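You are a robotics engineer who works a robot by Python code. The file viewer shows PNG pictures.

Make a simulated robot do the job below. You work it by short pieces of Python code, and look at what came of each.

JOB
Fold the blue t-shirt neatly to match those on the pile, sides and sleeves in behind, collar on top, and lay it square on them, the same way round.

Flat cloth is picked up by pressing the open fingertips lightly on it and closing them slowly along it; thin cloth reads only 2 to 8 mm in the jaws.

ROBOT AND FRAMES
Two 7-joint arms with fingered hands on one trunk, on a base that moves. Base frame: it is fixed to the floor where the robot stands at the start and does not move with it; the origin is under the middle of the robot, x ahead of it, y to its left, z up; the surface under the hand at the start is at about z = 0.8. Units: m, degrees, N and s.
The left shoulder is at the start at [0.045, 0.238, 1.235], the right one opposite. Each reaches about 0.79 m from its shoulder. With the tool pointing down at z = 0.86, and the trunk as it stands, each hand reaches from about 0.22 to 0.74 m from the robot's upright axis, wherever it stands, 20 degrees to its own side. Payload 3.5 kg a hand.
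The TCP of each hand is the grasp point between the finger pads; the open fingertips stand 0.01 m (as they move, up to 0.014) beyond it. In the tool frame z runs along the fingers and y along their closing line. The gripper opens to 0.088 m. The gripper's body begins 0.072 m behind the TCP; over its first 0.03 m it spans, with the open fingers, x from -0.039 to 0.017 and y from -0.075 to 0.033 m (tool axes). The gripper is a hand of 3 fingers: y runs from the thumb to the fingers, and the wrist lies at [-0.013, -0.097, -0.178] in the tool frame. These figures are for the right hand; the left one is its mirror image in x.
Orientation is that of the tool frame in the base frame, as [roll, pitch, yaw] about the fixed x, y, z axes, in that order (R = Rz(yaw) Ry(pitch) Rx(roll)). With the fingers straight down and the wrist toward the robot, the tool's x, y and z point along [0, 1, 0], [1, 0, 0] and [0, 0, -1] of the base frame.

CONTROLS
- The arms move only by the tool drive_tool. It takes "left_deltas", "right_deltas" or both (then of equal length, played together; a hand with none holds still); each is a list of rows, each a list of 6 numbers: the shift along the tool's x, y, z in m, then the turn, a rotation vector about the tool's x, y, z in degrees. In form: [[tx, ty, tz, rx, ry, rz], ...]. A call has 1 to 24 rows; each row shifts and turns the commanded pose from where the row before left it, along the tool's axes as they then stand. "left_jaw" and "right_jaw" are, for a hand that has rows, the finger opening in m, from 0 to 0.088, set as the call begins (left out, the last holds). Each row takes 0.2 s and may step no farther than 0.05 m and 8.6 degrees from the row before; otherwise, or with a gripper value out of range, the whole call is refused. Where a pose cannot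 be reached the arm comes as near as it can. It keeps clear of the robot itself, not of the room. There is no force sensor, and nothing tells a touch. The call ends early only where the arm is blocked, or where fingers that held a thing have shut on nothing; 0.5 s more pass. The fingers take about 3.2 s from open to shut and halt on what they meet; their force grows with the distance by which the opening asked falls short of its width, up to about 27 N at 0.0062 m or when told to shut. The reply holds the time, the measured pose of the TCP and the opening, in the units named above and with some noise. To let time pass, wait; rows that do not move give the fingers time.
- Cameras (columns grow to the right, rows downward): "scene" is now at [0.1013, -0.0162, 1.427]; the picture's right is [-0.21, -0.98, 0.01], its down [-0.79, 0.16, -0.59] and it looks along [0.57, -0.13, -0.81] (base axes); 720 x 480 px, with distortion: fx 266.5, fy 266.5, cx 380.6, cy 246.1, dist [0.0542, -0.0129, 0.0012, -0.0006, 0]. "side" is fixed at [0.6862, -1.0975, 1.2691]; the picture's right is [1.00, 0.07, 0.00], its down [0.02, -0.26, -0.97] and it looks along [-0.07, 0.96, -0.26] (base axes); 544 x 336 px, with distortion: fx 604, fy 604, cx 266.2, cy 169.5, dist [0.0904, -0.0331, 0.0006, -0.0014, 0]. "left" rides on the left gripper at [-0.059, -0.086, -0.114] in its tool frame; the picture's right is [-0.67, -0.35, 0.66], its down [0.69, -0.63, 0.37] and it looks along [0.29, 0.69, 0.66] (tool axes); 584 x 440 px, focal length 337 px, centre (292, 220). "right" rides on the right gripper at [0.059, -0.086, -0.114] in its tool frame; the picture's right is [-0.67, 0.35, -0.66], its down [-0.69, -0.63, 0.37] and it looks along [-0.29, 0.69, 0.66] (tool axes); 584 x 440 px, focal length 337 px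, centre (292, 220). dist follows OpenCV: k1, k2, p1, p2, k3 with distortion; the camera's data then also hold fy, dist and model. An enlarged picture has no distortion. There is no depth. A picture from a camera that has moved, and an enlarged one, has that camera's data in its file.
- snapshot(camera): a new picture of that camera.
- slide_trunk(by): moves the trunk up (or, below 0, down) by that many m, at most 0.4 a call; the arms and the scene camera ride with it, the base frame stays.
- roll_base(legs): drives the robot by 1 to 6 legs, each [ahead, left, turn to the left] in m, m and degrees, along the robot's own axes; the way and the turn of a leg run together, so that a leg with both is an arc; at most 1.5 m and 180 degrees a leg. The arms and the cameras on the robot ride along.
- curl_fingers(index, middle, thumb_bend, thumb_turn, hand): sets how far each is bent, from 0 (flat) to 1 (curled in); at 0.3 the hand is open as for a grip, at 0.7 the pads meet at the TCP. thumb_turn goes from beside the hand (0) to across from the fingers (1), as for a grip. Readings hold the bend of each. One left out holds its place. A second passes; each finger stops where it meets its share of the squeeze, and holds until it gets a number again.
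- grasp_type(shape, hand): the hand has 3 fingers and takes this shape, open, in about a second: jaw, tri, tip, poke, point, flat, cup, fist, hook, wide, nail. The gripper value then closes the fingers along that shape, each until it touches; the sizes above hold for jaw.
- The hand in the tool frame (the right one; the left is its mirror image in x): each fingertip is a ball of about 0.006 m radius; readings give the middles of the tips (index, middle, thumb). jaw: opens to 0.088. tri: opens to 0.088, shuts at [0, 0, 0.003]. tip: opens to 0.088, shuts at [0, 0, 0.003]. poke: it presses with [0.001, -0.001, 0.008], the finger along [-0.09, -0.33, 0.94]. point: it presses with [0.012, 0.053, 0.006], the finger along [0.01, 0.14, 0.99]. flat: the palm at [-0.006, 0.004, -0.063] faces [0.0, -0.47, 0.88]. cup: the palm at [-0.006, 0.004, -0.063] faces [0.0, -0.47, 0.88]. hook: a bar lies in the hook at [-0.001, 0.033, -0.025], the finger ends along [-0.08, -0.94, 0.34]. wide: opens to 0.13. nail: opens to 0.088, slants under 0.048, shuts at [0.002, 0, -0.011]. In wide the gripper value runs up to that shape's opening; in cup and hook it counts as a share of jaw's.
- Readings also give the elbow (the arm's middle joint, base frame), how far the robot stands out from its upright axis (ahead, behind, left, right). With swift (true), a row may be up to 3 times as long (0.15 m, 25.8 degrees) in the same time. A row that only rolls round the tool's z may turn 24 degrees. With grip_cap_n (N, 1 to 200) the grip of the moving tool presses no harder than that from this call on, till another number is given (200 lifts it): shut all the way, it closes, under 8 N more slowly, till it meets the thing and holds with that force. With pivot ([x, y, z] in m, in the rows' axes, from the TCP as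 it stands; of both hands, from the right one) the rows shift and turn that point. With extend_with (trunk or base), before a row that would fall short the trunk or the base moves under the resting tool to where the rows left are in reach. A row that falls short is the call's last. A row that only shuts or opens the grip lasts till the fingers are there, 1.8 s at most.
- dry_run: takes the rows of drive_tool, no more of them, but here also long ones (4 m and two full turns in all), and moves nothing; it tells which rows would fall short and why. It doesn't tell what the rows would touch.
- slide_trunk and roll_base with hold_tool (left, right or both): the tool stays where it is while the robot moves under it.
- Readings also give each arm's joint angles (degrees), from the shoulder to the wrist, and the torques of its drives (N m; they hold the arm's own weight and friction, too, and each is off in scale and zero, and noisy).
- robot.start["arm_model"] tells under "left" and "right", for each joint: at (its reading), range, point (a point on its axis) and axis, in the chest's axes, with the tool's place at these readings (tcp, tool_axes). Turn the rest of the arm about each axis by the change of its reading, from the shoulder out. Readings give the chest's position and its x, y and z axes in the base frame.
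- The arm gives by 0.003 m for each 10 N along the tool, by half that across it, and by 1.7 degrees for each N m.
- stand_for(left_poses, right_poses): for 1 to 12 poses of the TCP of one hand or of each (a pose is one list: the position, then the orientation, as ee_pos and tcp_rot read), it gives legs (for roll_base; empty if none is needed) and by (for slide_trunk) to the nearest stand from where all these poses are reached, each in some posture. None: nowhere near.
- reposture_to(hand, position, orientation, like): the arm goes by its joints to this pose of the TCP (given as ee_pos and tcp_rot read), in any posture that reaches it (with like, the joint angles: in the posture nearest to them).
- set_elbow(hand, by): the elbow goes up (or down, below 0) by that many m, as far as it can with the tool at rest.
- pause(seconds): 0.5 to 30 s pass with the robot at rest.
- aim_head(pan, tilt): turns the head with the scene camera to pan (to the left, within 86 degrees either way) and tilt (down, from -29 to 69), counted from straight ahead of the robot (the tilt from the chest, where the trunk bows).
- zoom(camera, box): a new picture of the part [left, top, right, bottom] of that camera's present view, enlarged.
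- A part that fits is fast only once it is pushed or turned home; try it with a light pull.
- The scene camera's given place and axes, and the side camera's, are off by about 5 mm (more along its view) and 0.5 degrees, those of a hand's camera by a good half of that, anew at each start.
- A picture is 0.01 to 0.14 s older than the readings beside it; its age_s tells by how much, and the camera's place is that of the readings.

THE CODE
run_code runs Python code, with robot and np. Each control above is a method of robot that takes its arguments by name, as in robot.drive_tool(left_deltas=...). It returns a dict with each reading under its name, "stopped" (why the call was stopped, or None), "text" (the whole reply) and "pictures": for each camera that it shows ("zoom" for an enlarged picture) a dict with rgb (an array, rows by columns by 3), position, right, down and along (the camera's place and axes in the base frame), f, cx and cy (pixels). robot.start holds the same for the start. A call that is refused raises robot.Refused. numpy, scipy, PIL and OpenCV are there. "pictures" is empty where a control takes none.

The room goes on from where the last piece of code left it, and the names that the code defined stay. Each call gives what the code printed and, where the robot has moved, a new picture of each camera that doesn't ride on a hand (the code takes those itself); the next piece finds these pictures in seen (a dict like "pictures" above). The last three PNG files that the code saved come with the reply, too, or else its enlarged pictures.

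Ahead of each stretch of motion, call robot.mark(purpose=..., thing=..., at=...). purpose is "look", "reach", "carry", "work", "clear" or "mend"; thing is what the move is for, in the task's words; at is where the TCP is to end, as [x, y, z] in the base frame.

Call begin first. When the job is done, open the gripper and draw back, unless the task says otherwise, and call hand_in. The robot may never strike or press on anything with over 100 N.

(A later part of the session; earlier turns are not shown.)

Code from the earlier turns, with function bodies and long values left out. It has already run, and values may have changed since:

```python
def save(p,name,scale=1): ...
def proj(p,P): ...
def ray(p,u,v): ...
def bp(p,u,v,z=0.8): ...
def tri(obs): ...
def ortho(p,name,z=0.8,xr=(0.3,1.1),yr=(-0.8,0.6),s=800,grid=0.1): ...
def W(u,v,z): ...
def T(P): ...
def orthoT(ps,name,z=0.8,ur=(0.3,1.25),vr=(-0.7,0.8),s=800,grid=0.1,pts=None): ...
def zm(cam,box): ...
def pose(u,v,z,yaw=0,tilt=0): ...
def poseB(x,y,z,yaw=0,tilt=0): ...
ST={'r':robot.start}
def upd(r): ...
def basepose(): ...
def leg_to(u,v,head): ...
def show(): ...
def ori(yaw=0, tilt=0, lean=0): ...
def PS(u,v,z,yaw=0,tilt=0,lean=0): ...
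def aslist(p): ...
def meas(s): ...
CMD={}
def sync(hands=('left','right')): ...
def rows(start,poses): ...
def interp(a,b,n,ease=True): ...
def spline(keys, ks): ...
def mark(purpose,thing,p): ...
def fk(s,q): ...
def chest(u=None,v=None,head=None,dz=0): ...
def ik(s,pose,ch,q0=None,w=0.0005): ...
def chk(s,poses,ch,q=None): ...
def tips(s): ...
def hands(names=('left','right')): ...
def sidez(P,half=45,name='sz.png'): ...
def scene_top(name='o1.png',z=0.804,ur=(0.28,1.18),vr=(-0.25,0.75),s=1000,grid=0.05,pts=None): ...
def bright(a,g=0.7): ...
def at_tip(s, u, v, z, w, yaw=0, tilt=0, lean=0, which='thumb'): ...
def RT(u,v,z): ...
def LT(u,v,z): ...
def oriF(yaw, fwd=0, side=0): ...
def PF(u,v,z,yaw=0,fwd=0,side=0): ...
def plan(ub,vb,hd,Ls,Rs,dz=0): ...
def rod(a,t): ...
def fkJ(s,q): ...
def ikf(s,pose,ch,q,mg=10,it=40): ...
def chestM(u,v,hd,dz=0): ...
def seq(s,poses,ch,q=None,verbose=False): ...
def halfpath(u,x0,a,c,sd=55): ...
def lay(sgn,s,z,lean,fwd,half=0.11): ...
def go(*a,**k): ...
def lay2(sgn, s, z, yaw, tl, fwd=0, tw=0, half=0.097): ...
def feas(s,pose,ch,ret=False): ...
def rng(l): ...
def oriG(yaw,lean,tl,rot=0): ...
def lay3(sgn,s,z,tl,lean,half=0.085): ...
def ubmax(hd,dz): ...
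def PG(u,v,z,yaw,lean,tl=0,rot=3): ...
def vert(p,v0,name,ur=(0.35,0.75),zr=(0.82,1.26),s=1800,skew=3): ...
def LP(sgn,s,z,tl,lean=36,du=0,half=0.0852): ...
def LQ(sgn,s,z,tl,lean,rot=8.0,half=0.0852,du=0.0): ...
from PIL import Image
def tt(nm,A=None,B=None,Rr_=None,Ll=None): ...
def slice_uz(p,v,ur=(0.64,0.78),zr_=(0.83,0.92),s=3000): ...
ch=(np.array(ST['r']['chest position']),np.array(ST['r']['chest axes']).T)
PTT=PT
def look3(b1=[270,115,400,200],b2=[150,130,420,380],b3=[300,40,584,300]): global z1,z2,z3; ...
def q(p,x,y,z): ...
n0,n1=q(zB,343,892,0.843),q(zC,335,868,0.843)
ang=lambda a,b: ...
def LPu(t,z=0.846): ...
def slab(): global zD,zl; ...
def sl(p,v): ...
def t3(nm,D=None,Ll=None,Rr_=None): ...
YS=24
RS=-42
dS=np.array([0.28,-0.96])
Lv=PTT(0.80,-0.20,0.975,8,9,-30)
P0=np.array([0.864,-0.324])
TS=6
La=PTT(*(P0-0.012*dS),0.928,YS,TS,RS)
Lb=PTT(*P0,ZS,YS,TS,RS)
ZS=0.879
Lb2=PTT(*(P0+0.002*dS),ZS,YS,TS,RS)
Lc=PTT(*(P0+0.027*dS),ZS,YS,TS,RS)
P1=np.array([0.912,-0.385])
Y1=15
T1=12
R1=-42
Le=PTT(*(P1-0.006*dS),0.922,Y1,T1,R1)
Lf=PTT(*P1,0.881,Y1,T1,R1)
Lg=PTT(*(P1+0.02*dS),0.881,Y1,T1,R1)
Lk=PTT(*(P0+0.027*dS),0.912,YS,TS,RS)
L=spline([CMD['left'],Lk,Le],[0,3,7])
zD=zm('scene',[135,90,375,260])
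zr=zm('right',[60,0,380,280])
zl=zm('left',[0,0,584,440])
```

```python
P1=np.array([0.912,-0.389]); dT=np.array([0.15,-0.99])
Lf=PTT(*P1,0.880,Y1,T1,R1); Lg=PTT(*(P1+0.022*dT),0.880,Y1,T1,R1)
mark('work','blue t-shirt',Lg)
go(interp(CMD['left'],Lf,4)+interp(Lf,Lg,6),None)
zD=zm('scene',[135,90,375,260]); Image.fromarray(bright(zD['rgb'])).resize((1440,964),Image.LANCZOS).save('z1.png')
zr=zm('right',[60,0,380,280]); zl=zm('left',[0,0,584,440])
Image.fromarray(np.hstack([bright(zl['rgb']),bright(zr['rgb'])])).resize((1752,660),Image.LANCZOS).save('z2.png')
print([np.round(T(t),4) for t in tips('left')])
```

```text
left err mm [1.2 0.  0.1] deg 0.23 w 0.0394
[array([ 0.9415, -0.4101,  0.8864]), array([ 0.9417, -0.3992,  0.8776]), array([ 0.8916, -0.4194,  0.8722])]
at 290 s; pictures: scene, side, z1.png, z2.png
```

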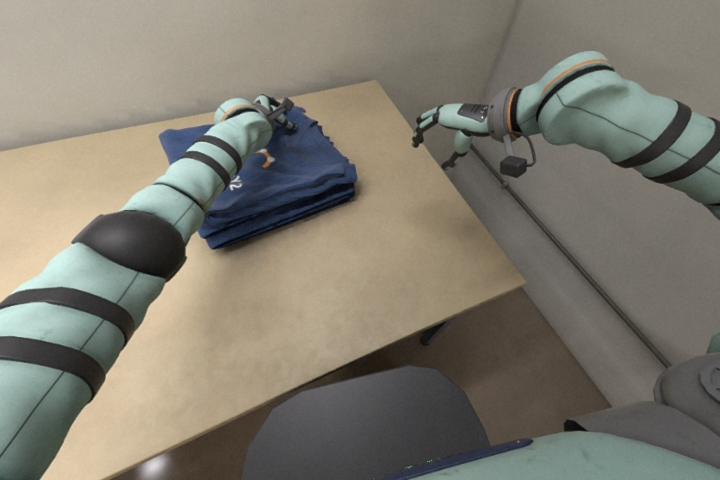

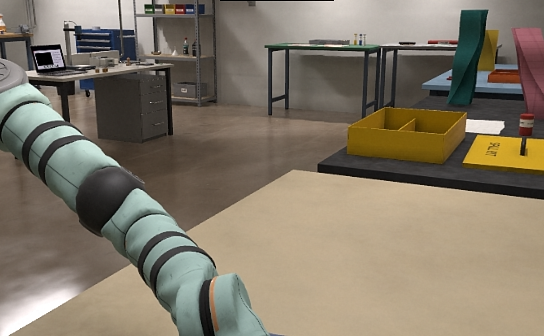

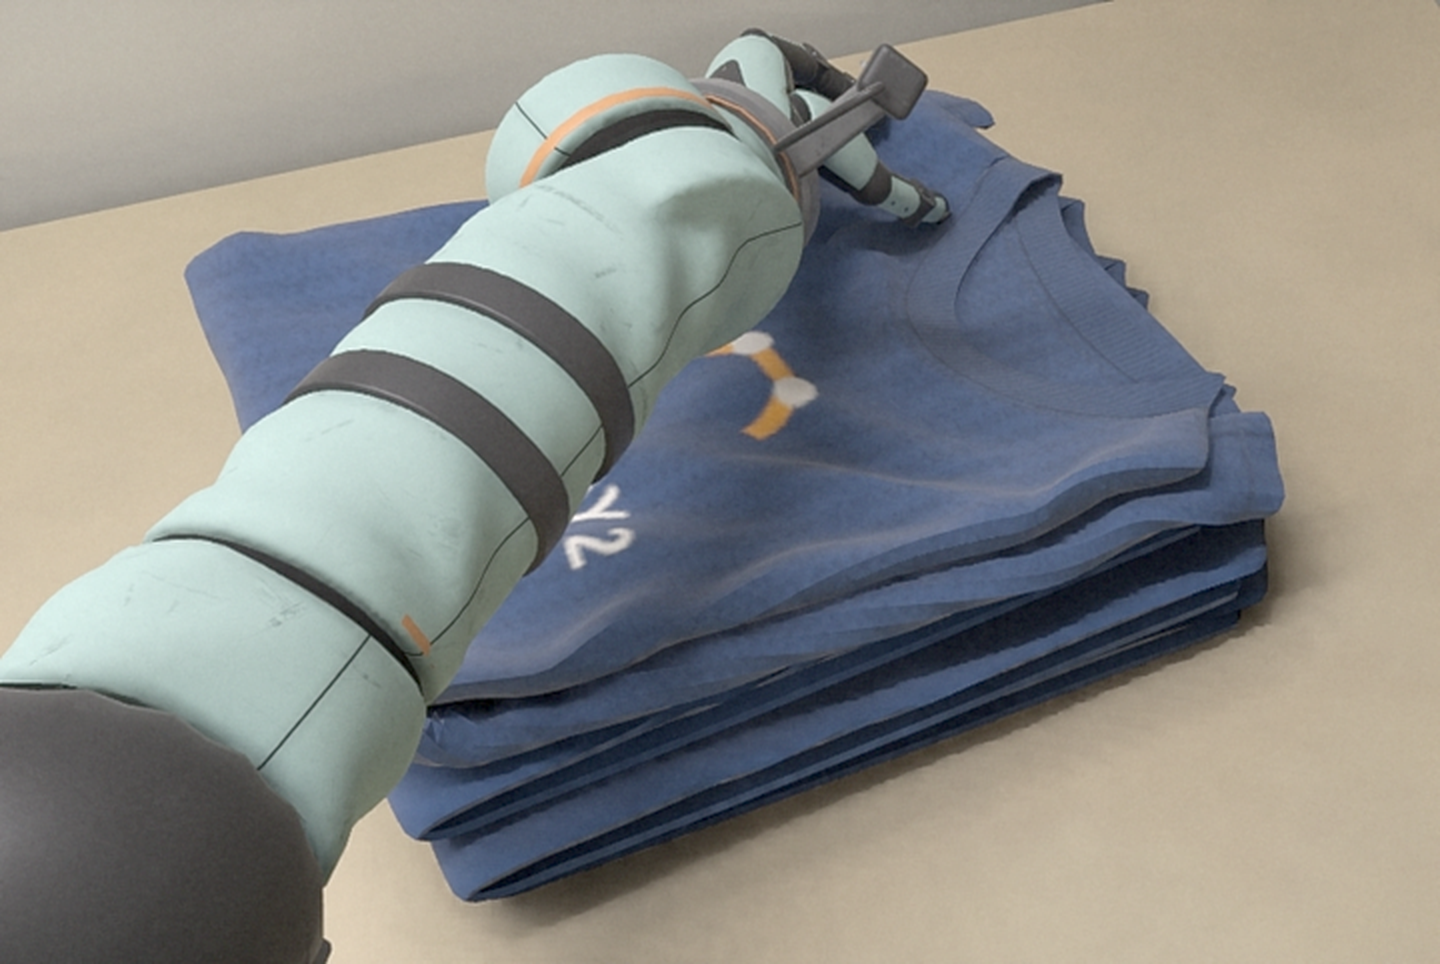

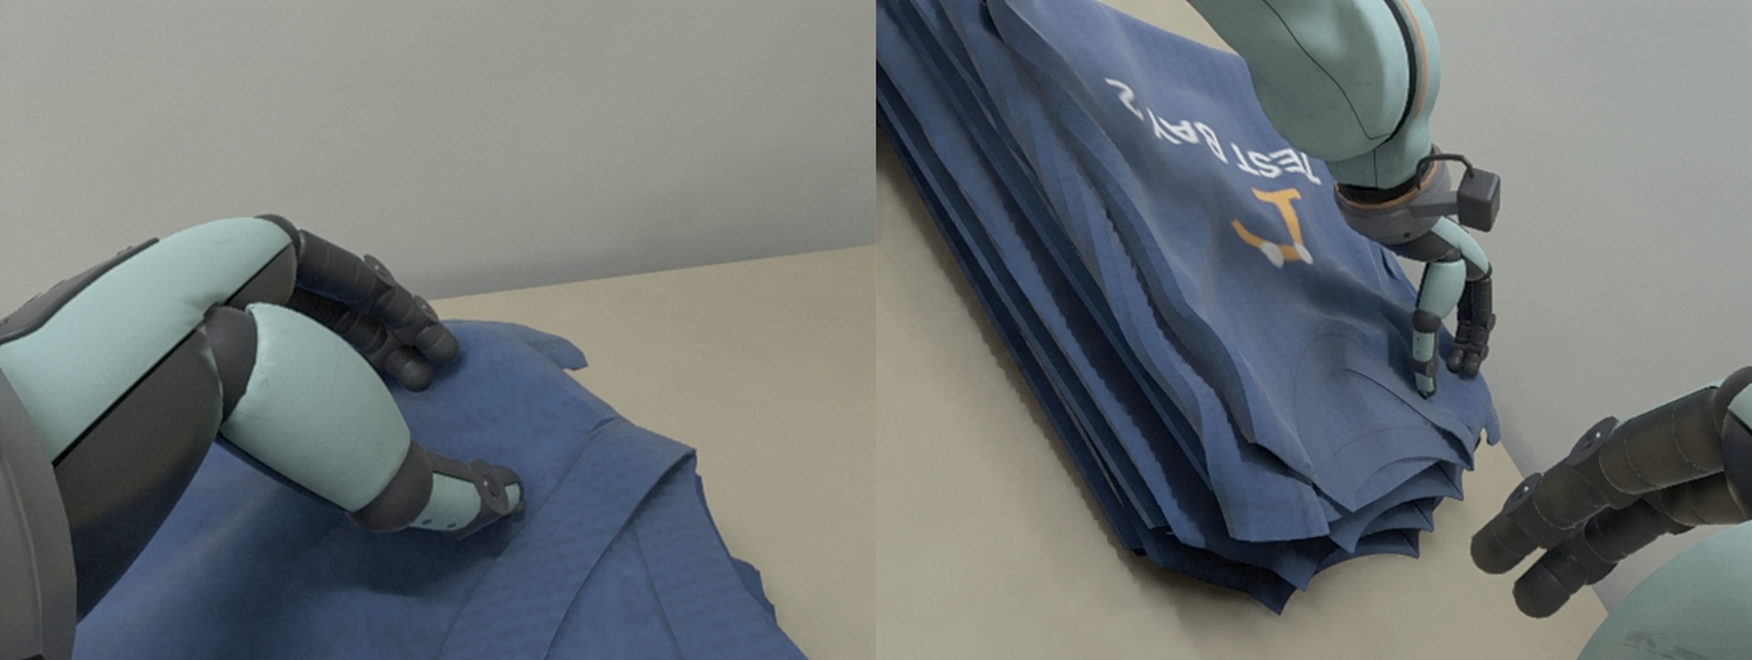

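```python
Lu=PTT(*(P1+0.018*dT),0.93,Y1,T1,R1); Lv2=PTT(0.80,-0.22,0.985,3,14,-28); Lend=PTT(0.65,0.0,1.0,-15,20,-12)
L=spline([CMD['left'],Lu,Lv2,Lend],[0,3,10,18])
Rend=PTT(0.55,-0.61,1.0,28,18)
R=interp(CMD['right'],Rend,18)
mark('clear','blue t-shirt',Lend)
go(L,R,lj=0.088,rj=0.088); show()
psF=scene_top(name='o1.png',ur=(0.55,1.05),vr=(-0.62,-0.02),s=1600,z=0.88)
zD=zm('scene',[135,90,375,260]); Image.fromarray(bright(zD['rgb'])).resize((1440,964),Image.LANCZOS).save('z1.png')
zr=zm('right',[0,0,380,300]); zl=zm('left',[330,0,584,300])
Image.fromarray(np.hstack([bright(zl['rgb']),bright(zr['rgb'])])).resize((1752,660),Image.LANCZOS).save('z2.png')
```

```text
left err mm [-0.7  0.3 -1.5] deg 0.41 w 0.0825
right err mm [-0.5  1.   0. ] deg 0.24 w 0.0818
t 294.1 base uv [ 0.12  -0.307] -33.4 chest [ 0.141 -0.312  1.127] [ 0.139 -0.091  0.986] trunk [-0.205, 0.25]
left uvz [6.493e-01 3.000e-04 9.985e-01] rot [159.5, 11.5, 49.5] w 0.0825 elbow [0.26  0.214 1.106]
   q [-24.1, 82.6, 35.4, 120.4, 91.8, -42.3, 33.3] tau [2.51, 8.75, 5.03, 0.55, 0.0, 0.43, -0.07] tips [[-0.0056, 0.0494, 0.0023], [0.0089, 0.0493, 0.0023], [0.0001, -0.0507, 0.0012]]
right uvz [ 0.5495 -0.609   1.    ] rot [161.9, 0.2, 96.9] w 0.0818 elbow [ 0.192 -0.854  1.098]
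   q [42.1, 80.8, -24.2, 127.3, 87.8, -52.8, 32.6] tau [10.18, 10.43, 7.9, -1.0, 0.0, 0.27, 0.13] tips [[0.0047, 0.0475, 0.0035], [-0.0101, 0.0506, 0.0042], [0.0002, -0.0505, 0.0011]]
at 297 s; pictures: scene, side, o1.png, z1.png, z2.png
```

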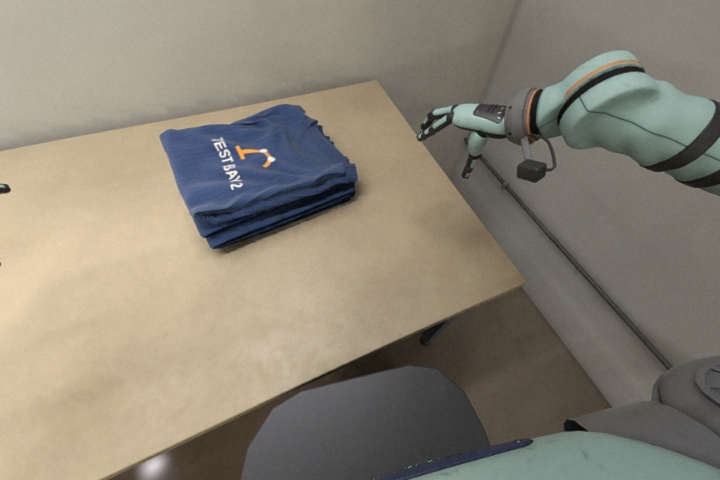

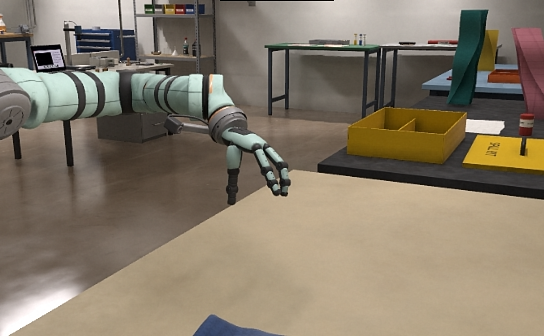

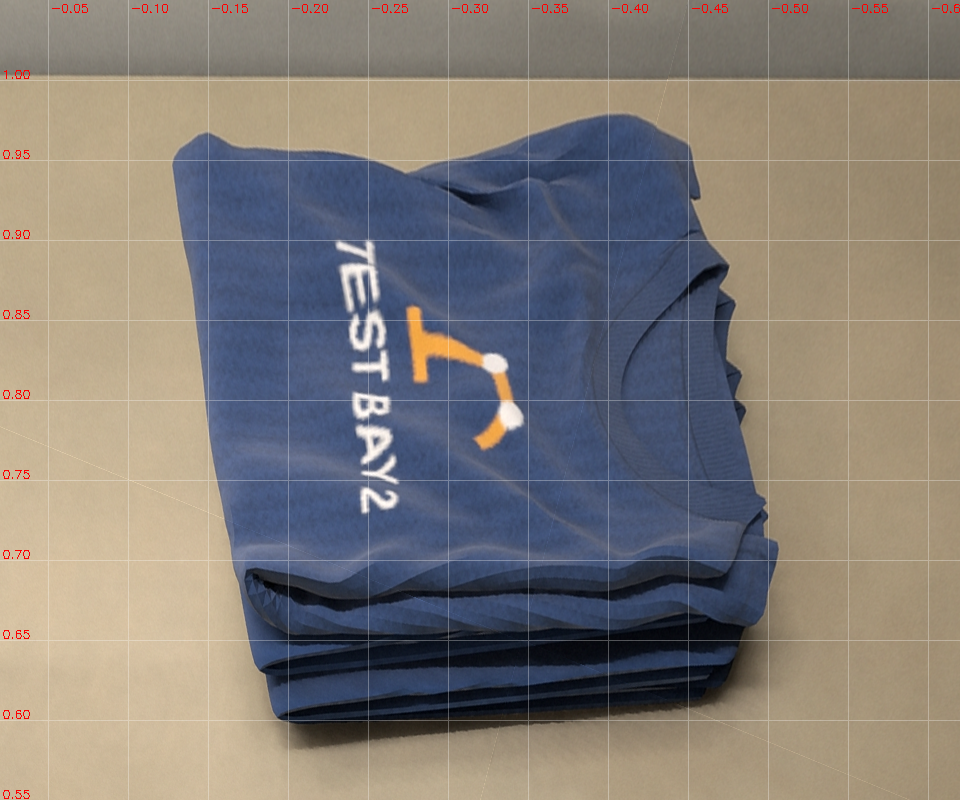

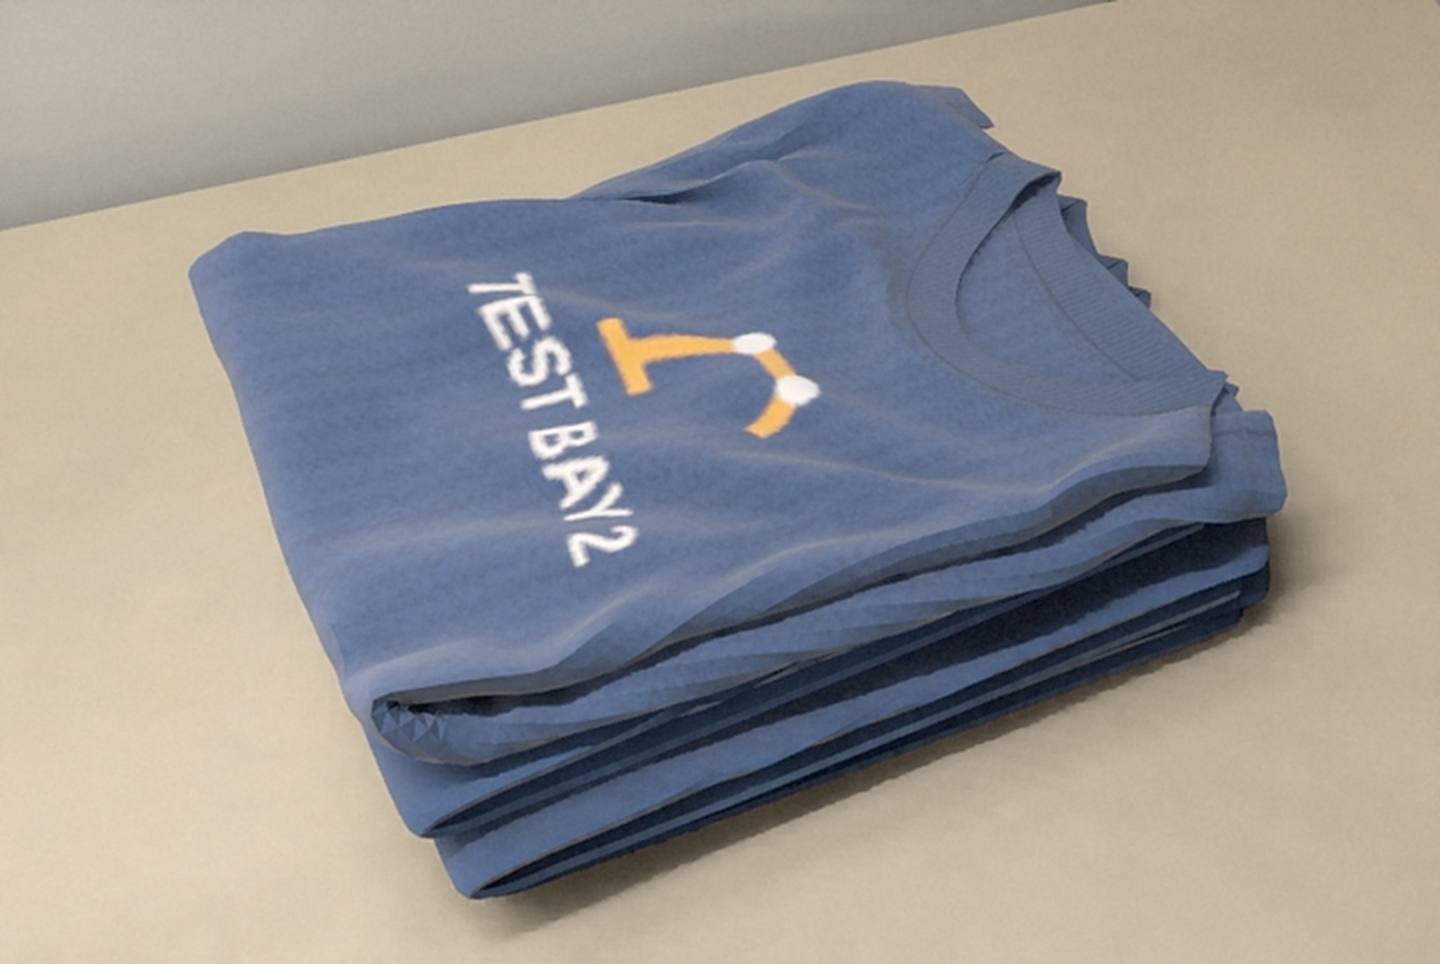

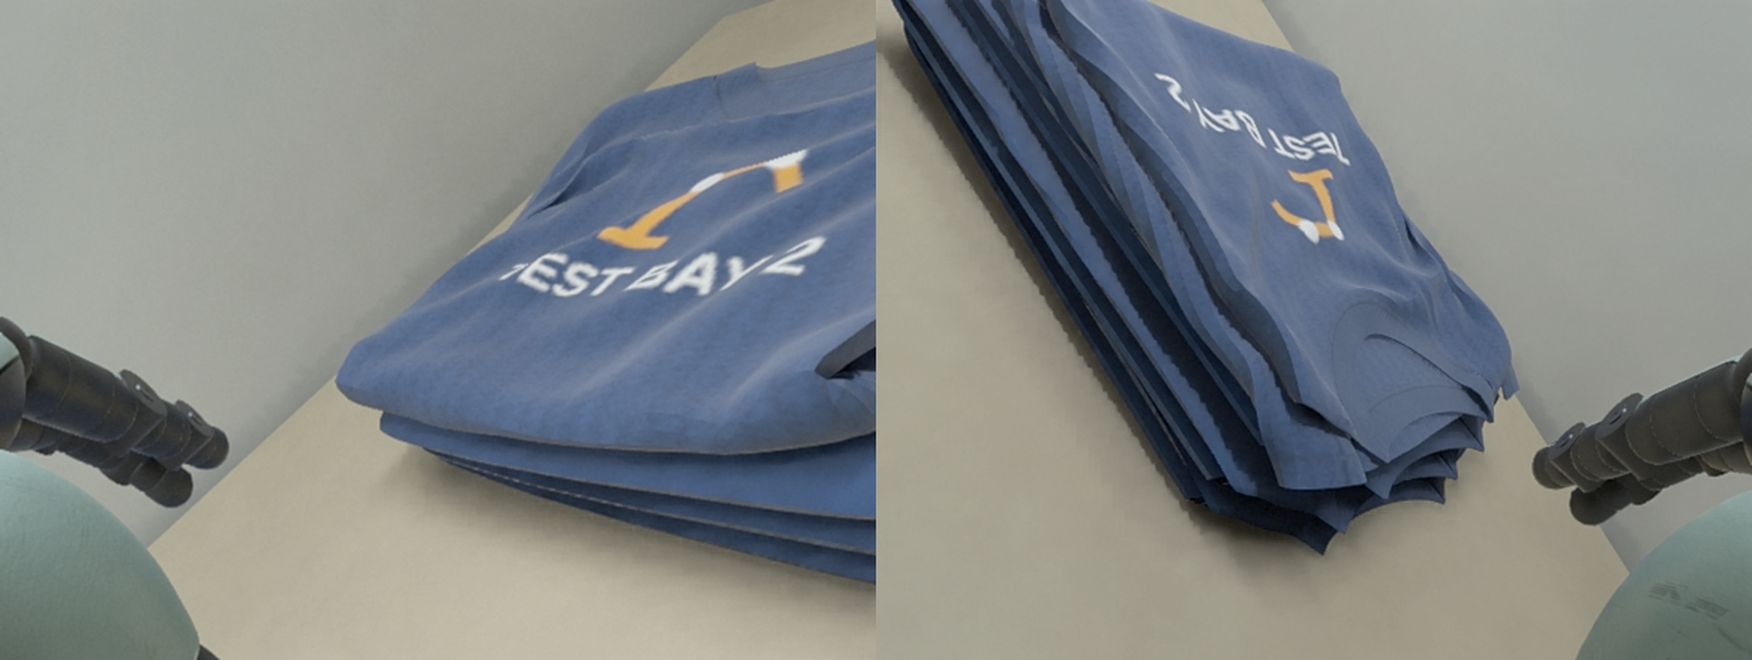

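```python
t3('fold far tip',(243,232),(358,343),(1338,76))
t3('fold near',(380,703),(820,370),None)
t3('collar far',(1061,172),(756,63),(1492,421))
t3('collar near',(1226,373),None,(1385,462))
t3('shoulder near',(1208,470),None,(1301,404))
t3('hem near low',(1281,510),None,(1281,487))
t3('hem near top',(1268,411),None,(1366,484))
t3('hem far out',(962,89),None,(1519,389))
t3('hem far in',(994,126),None,(1503,401))
t3('dot1',(755,343),(707,183),(1335,231))
t3('dot2',(798,389),(793,158),(1308,230))
t3('2 bottom',(580,565),(802,273),(1157,76))
t3('T top',(527,272),None,(1348,160))
t3('slab collar far',(1086,202),None,(1482,452))
t3('2nd collar far',(1128,261),None,(1457,479))
t3('3rd collar far',(1152,291),None,(1444,504))
print('top slab corner',q(zD,428,838,0.843)-n0,'2nd corner',q(zD,476,898,0.825)-np.array([0.643,-0.1611]))
```

```text
fold far tip       [ 0.935 -0.161  0.903] a,b [-0.027  0.132] 4.5
fold near          [ 0.677 -0.183  0.898] a,b [-0.016 -0.126] 5.0
collar far         [ 0.903 -0.48   0.868] a,b [-0.34  0.06] 2.8
collar near        [ 0.749 -0.503  0.87 ] a,b [-0.342 -0.097] 1.1
shoulder near      [ 0.689 -0.474  0.883] a,b [-0.306 -0.152] 3.6
hem near low       [ 0.684 -0.501  0.854] a,b [-0.332 -0.161] 1.8
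hem near top       [ 0.726 -0.512  0.867] a,b [-0.349 -0.12 ] 2.2
hem far out        [ 0.97  -0.454  0.874] a,b [-0.323  0.129] 2.0
hem far in         [ 0.946 -0.461  0.867] a,b [-0.327  0.104] 0.7
dot1               [ 0.828 -0.33   0.879] a,b [-0.182  0.004] 3.6
dot2               [ 0.791 -0.341  0.881] a,b [-0.187 -0.033] 2.6
2 bottom           [ 0.729 -0.249  0.884] a,b [-0.088 -0.084] 4.7
T top              [ 0.889 -0.255  0.889] a,b [-0.115  0.075] 2.7
slab collar far    [ 0.912 -0.491  0.843] a,b [-0.352  0.067] 1.6
2nd collar far     [ 0.888 -0.501  0.826] a,b [-0.359  0.041] 2.0
3rd collar far     [ 0.887 -0.511  0.806] a,b [-0.368  0.039] 1.6
top slab corner [ 0.007  -0.0115] 2nd corner [-0.0002 -0.0139]
at 297 s; pictures: none, as the robot has not moved
```

Request:
hand_in()

```text
Handed in.
```

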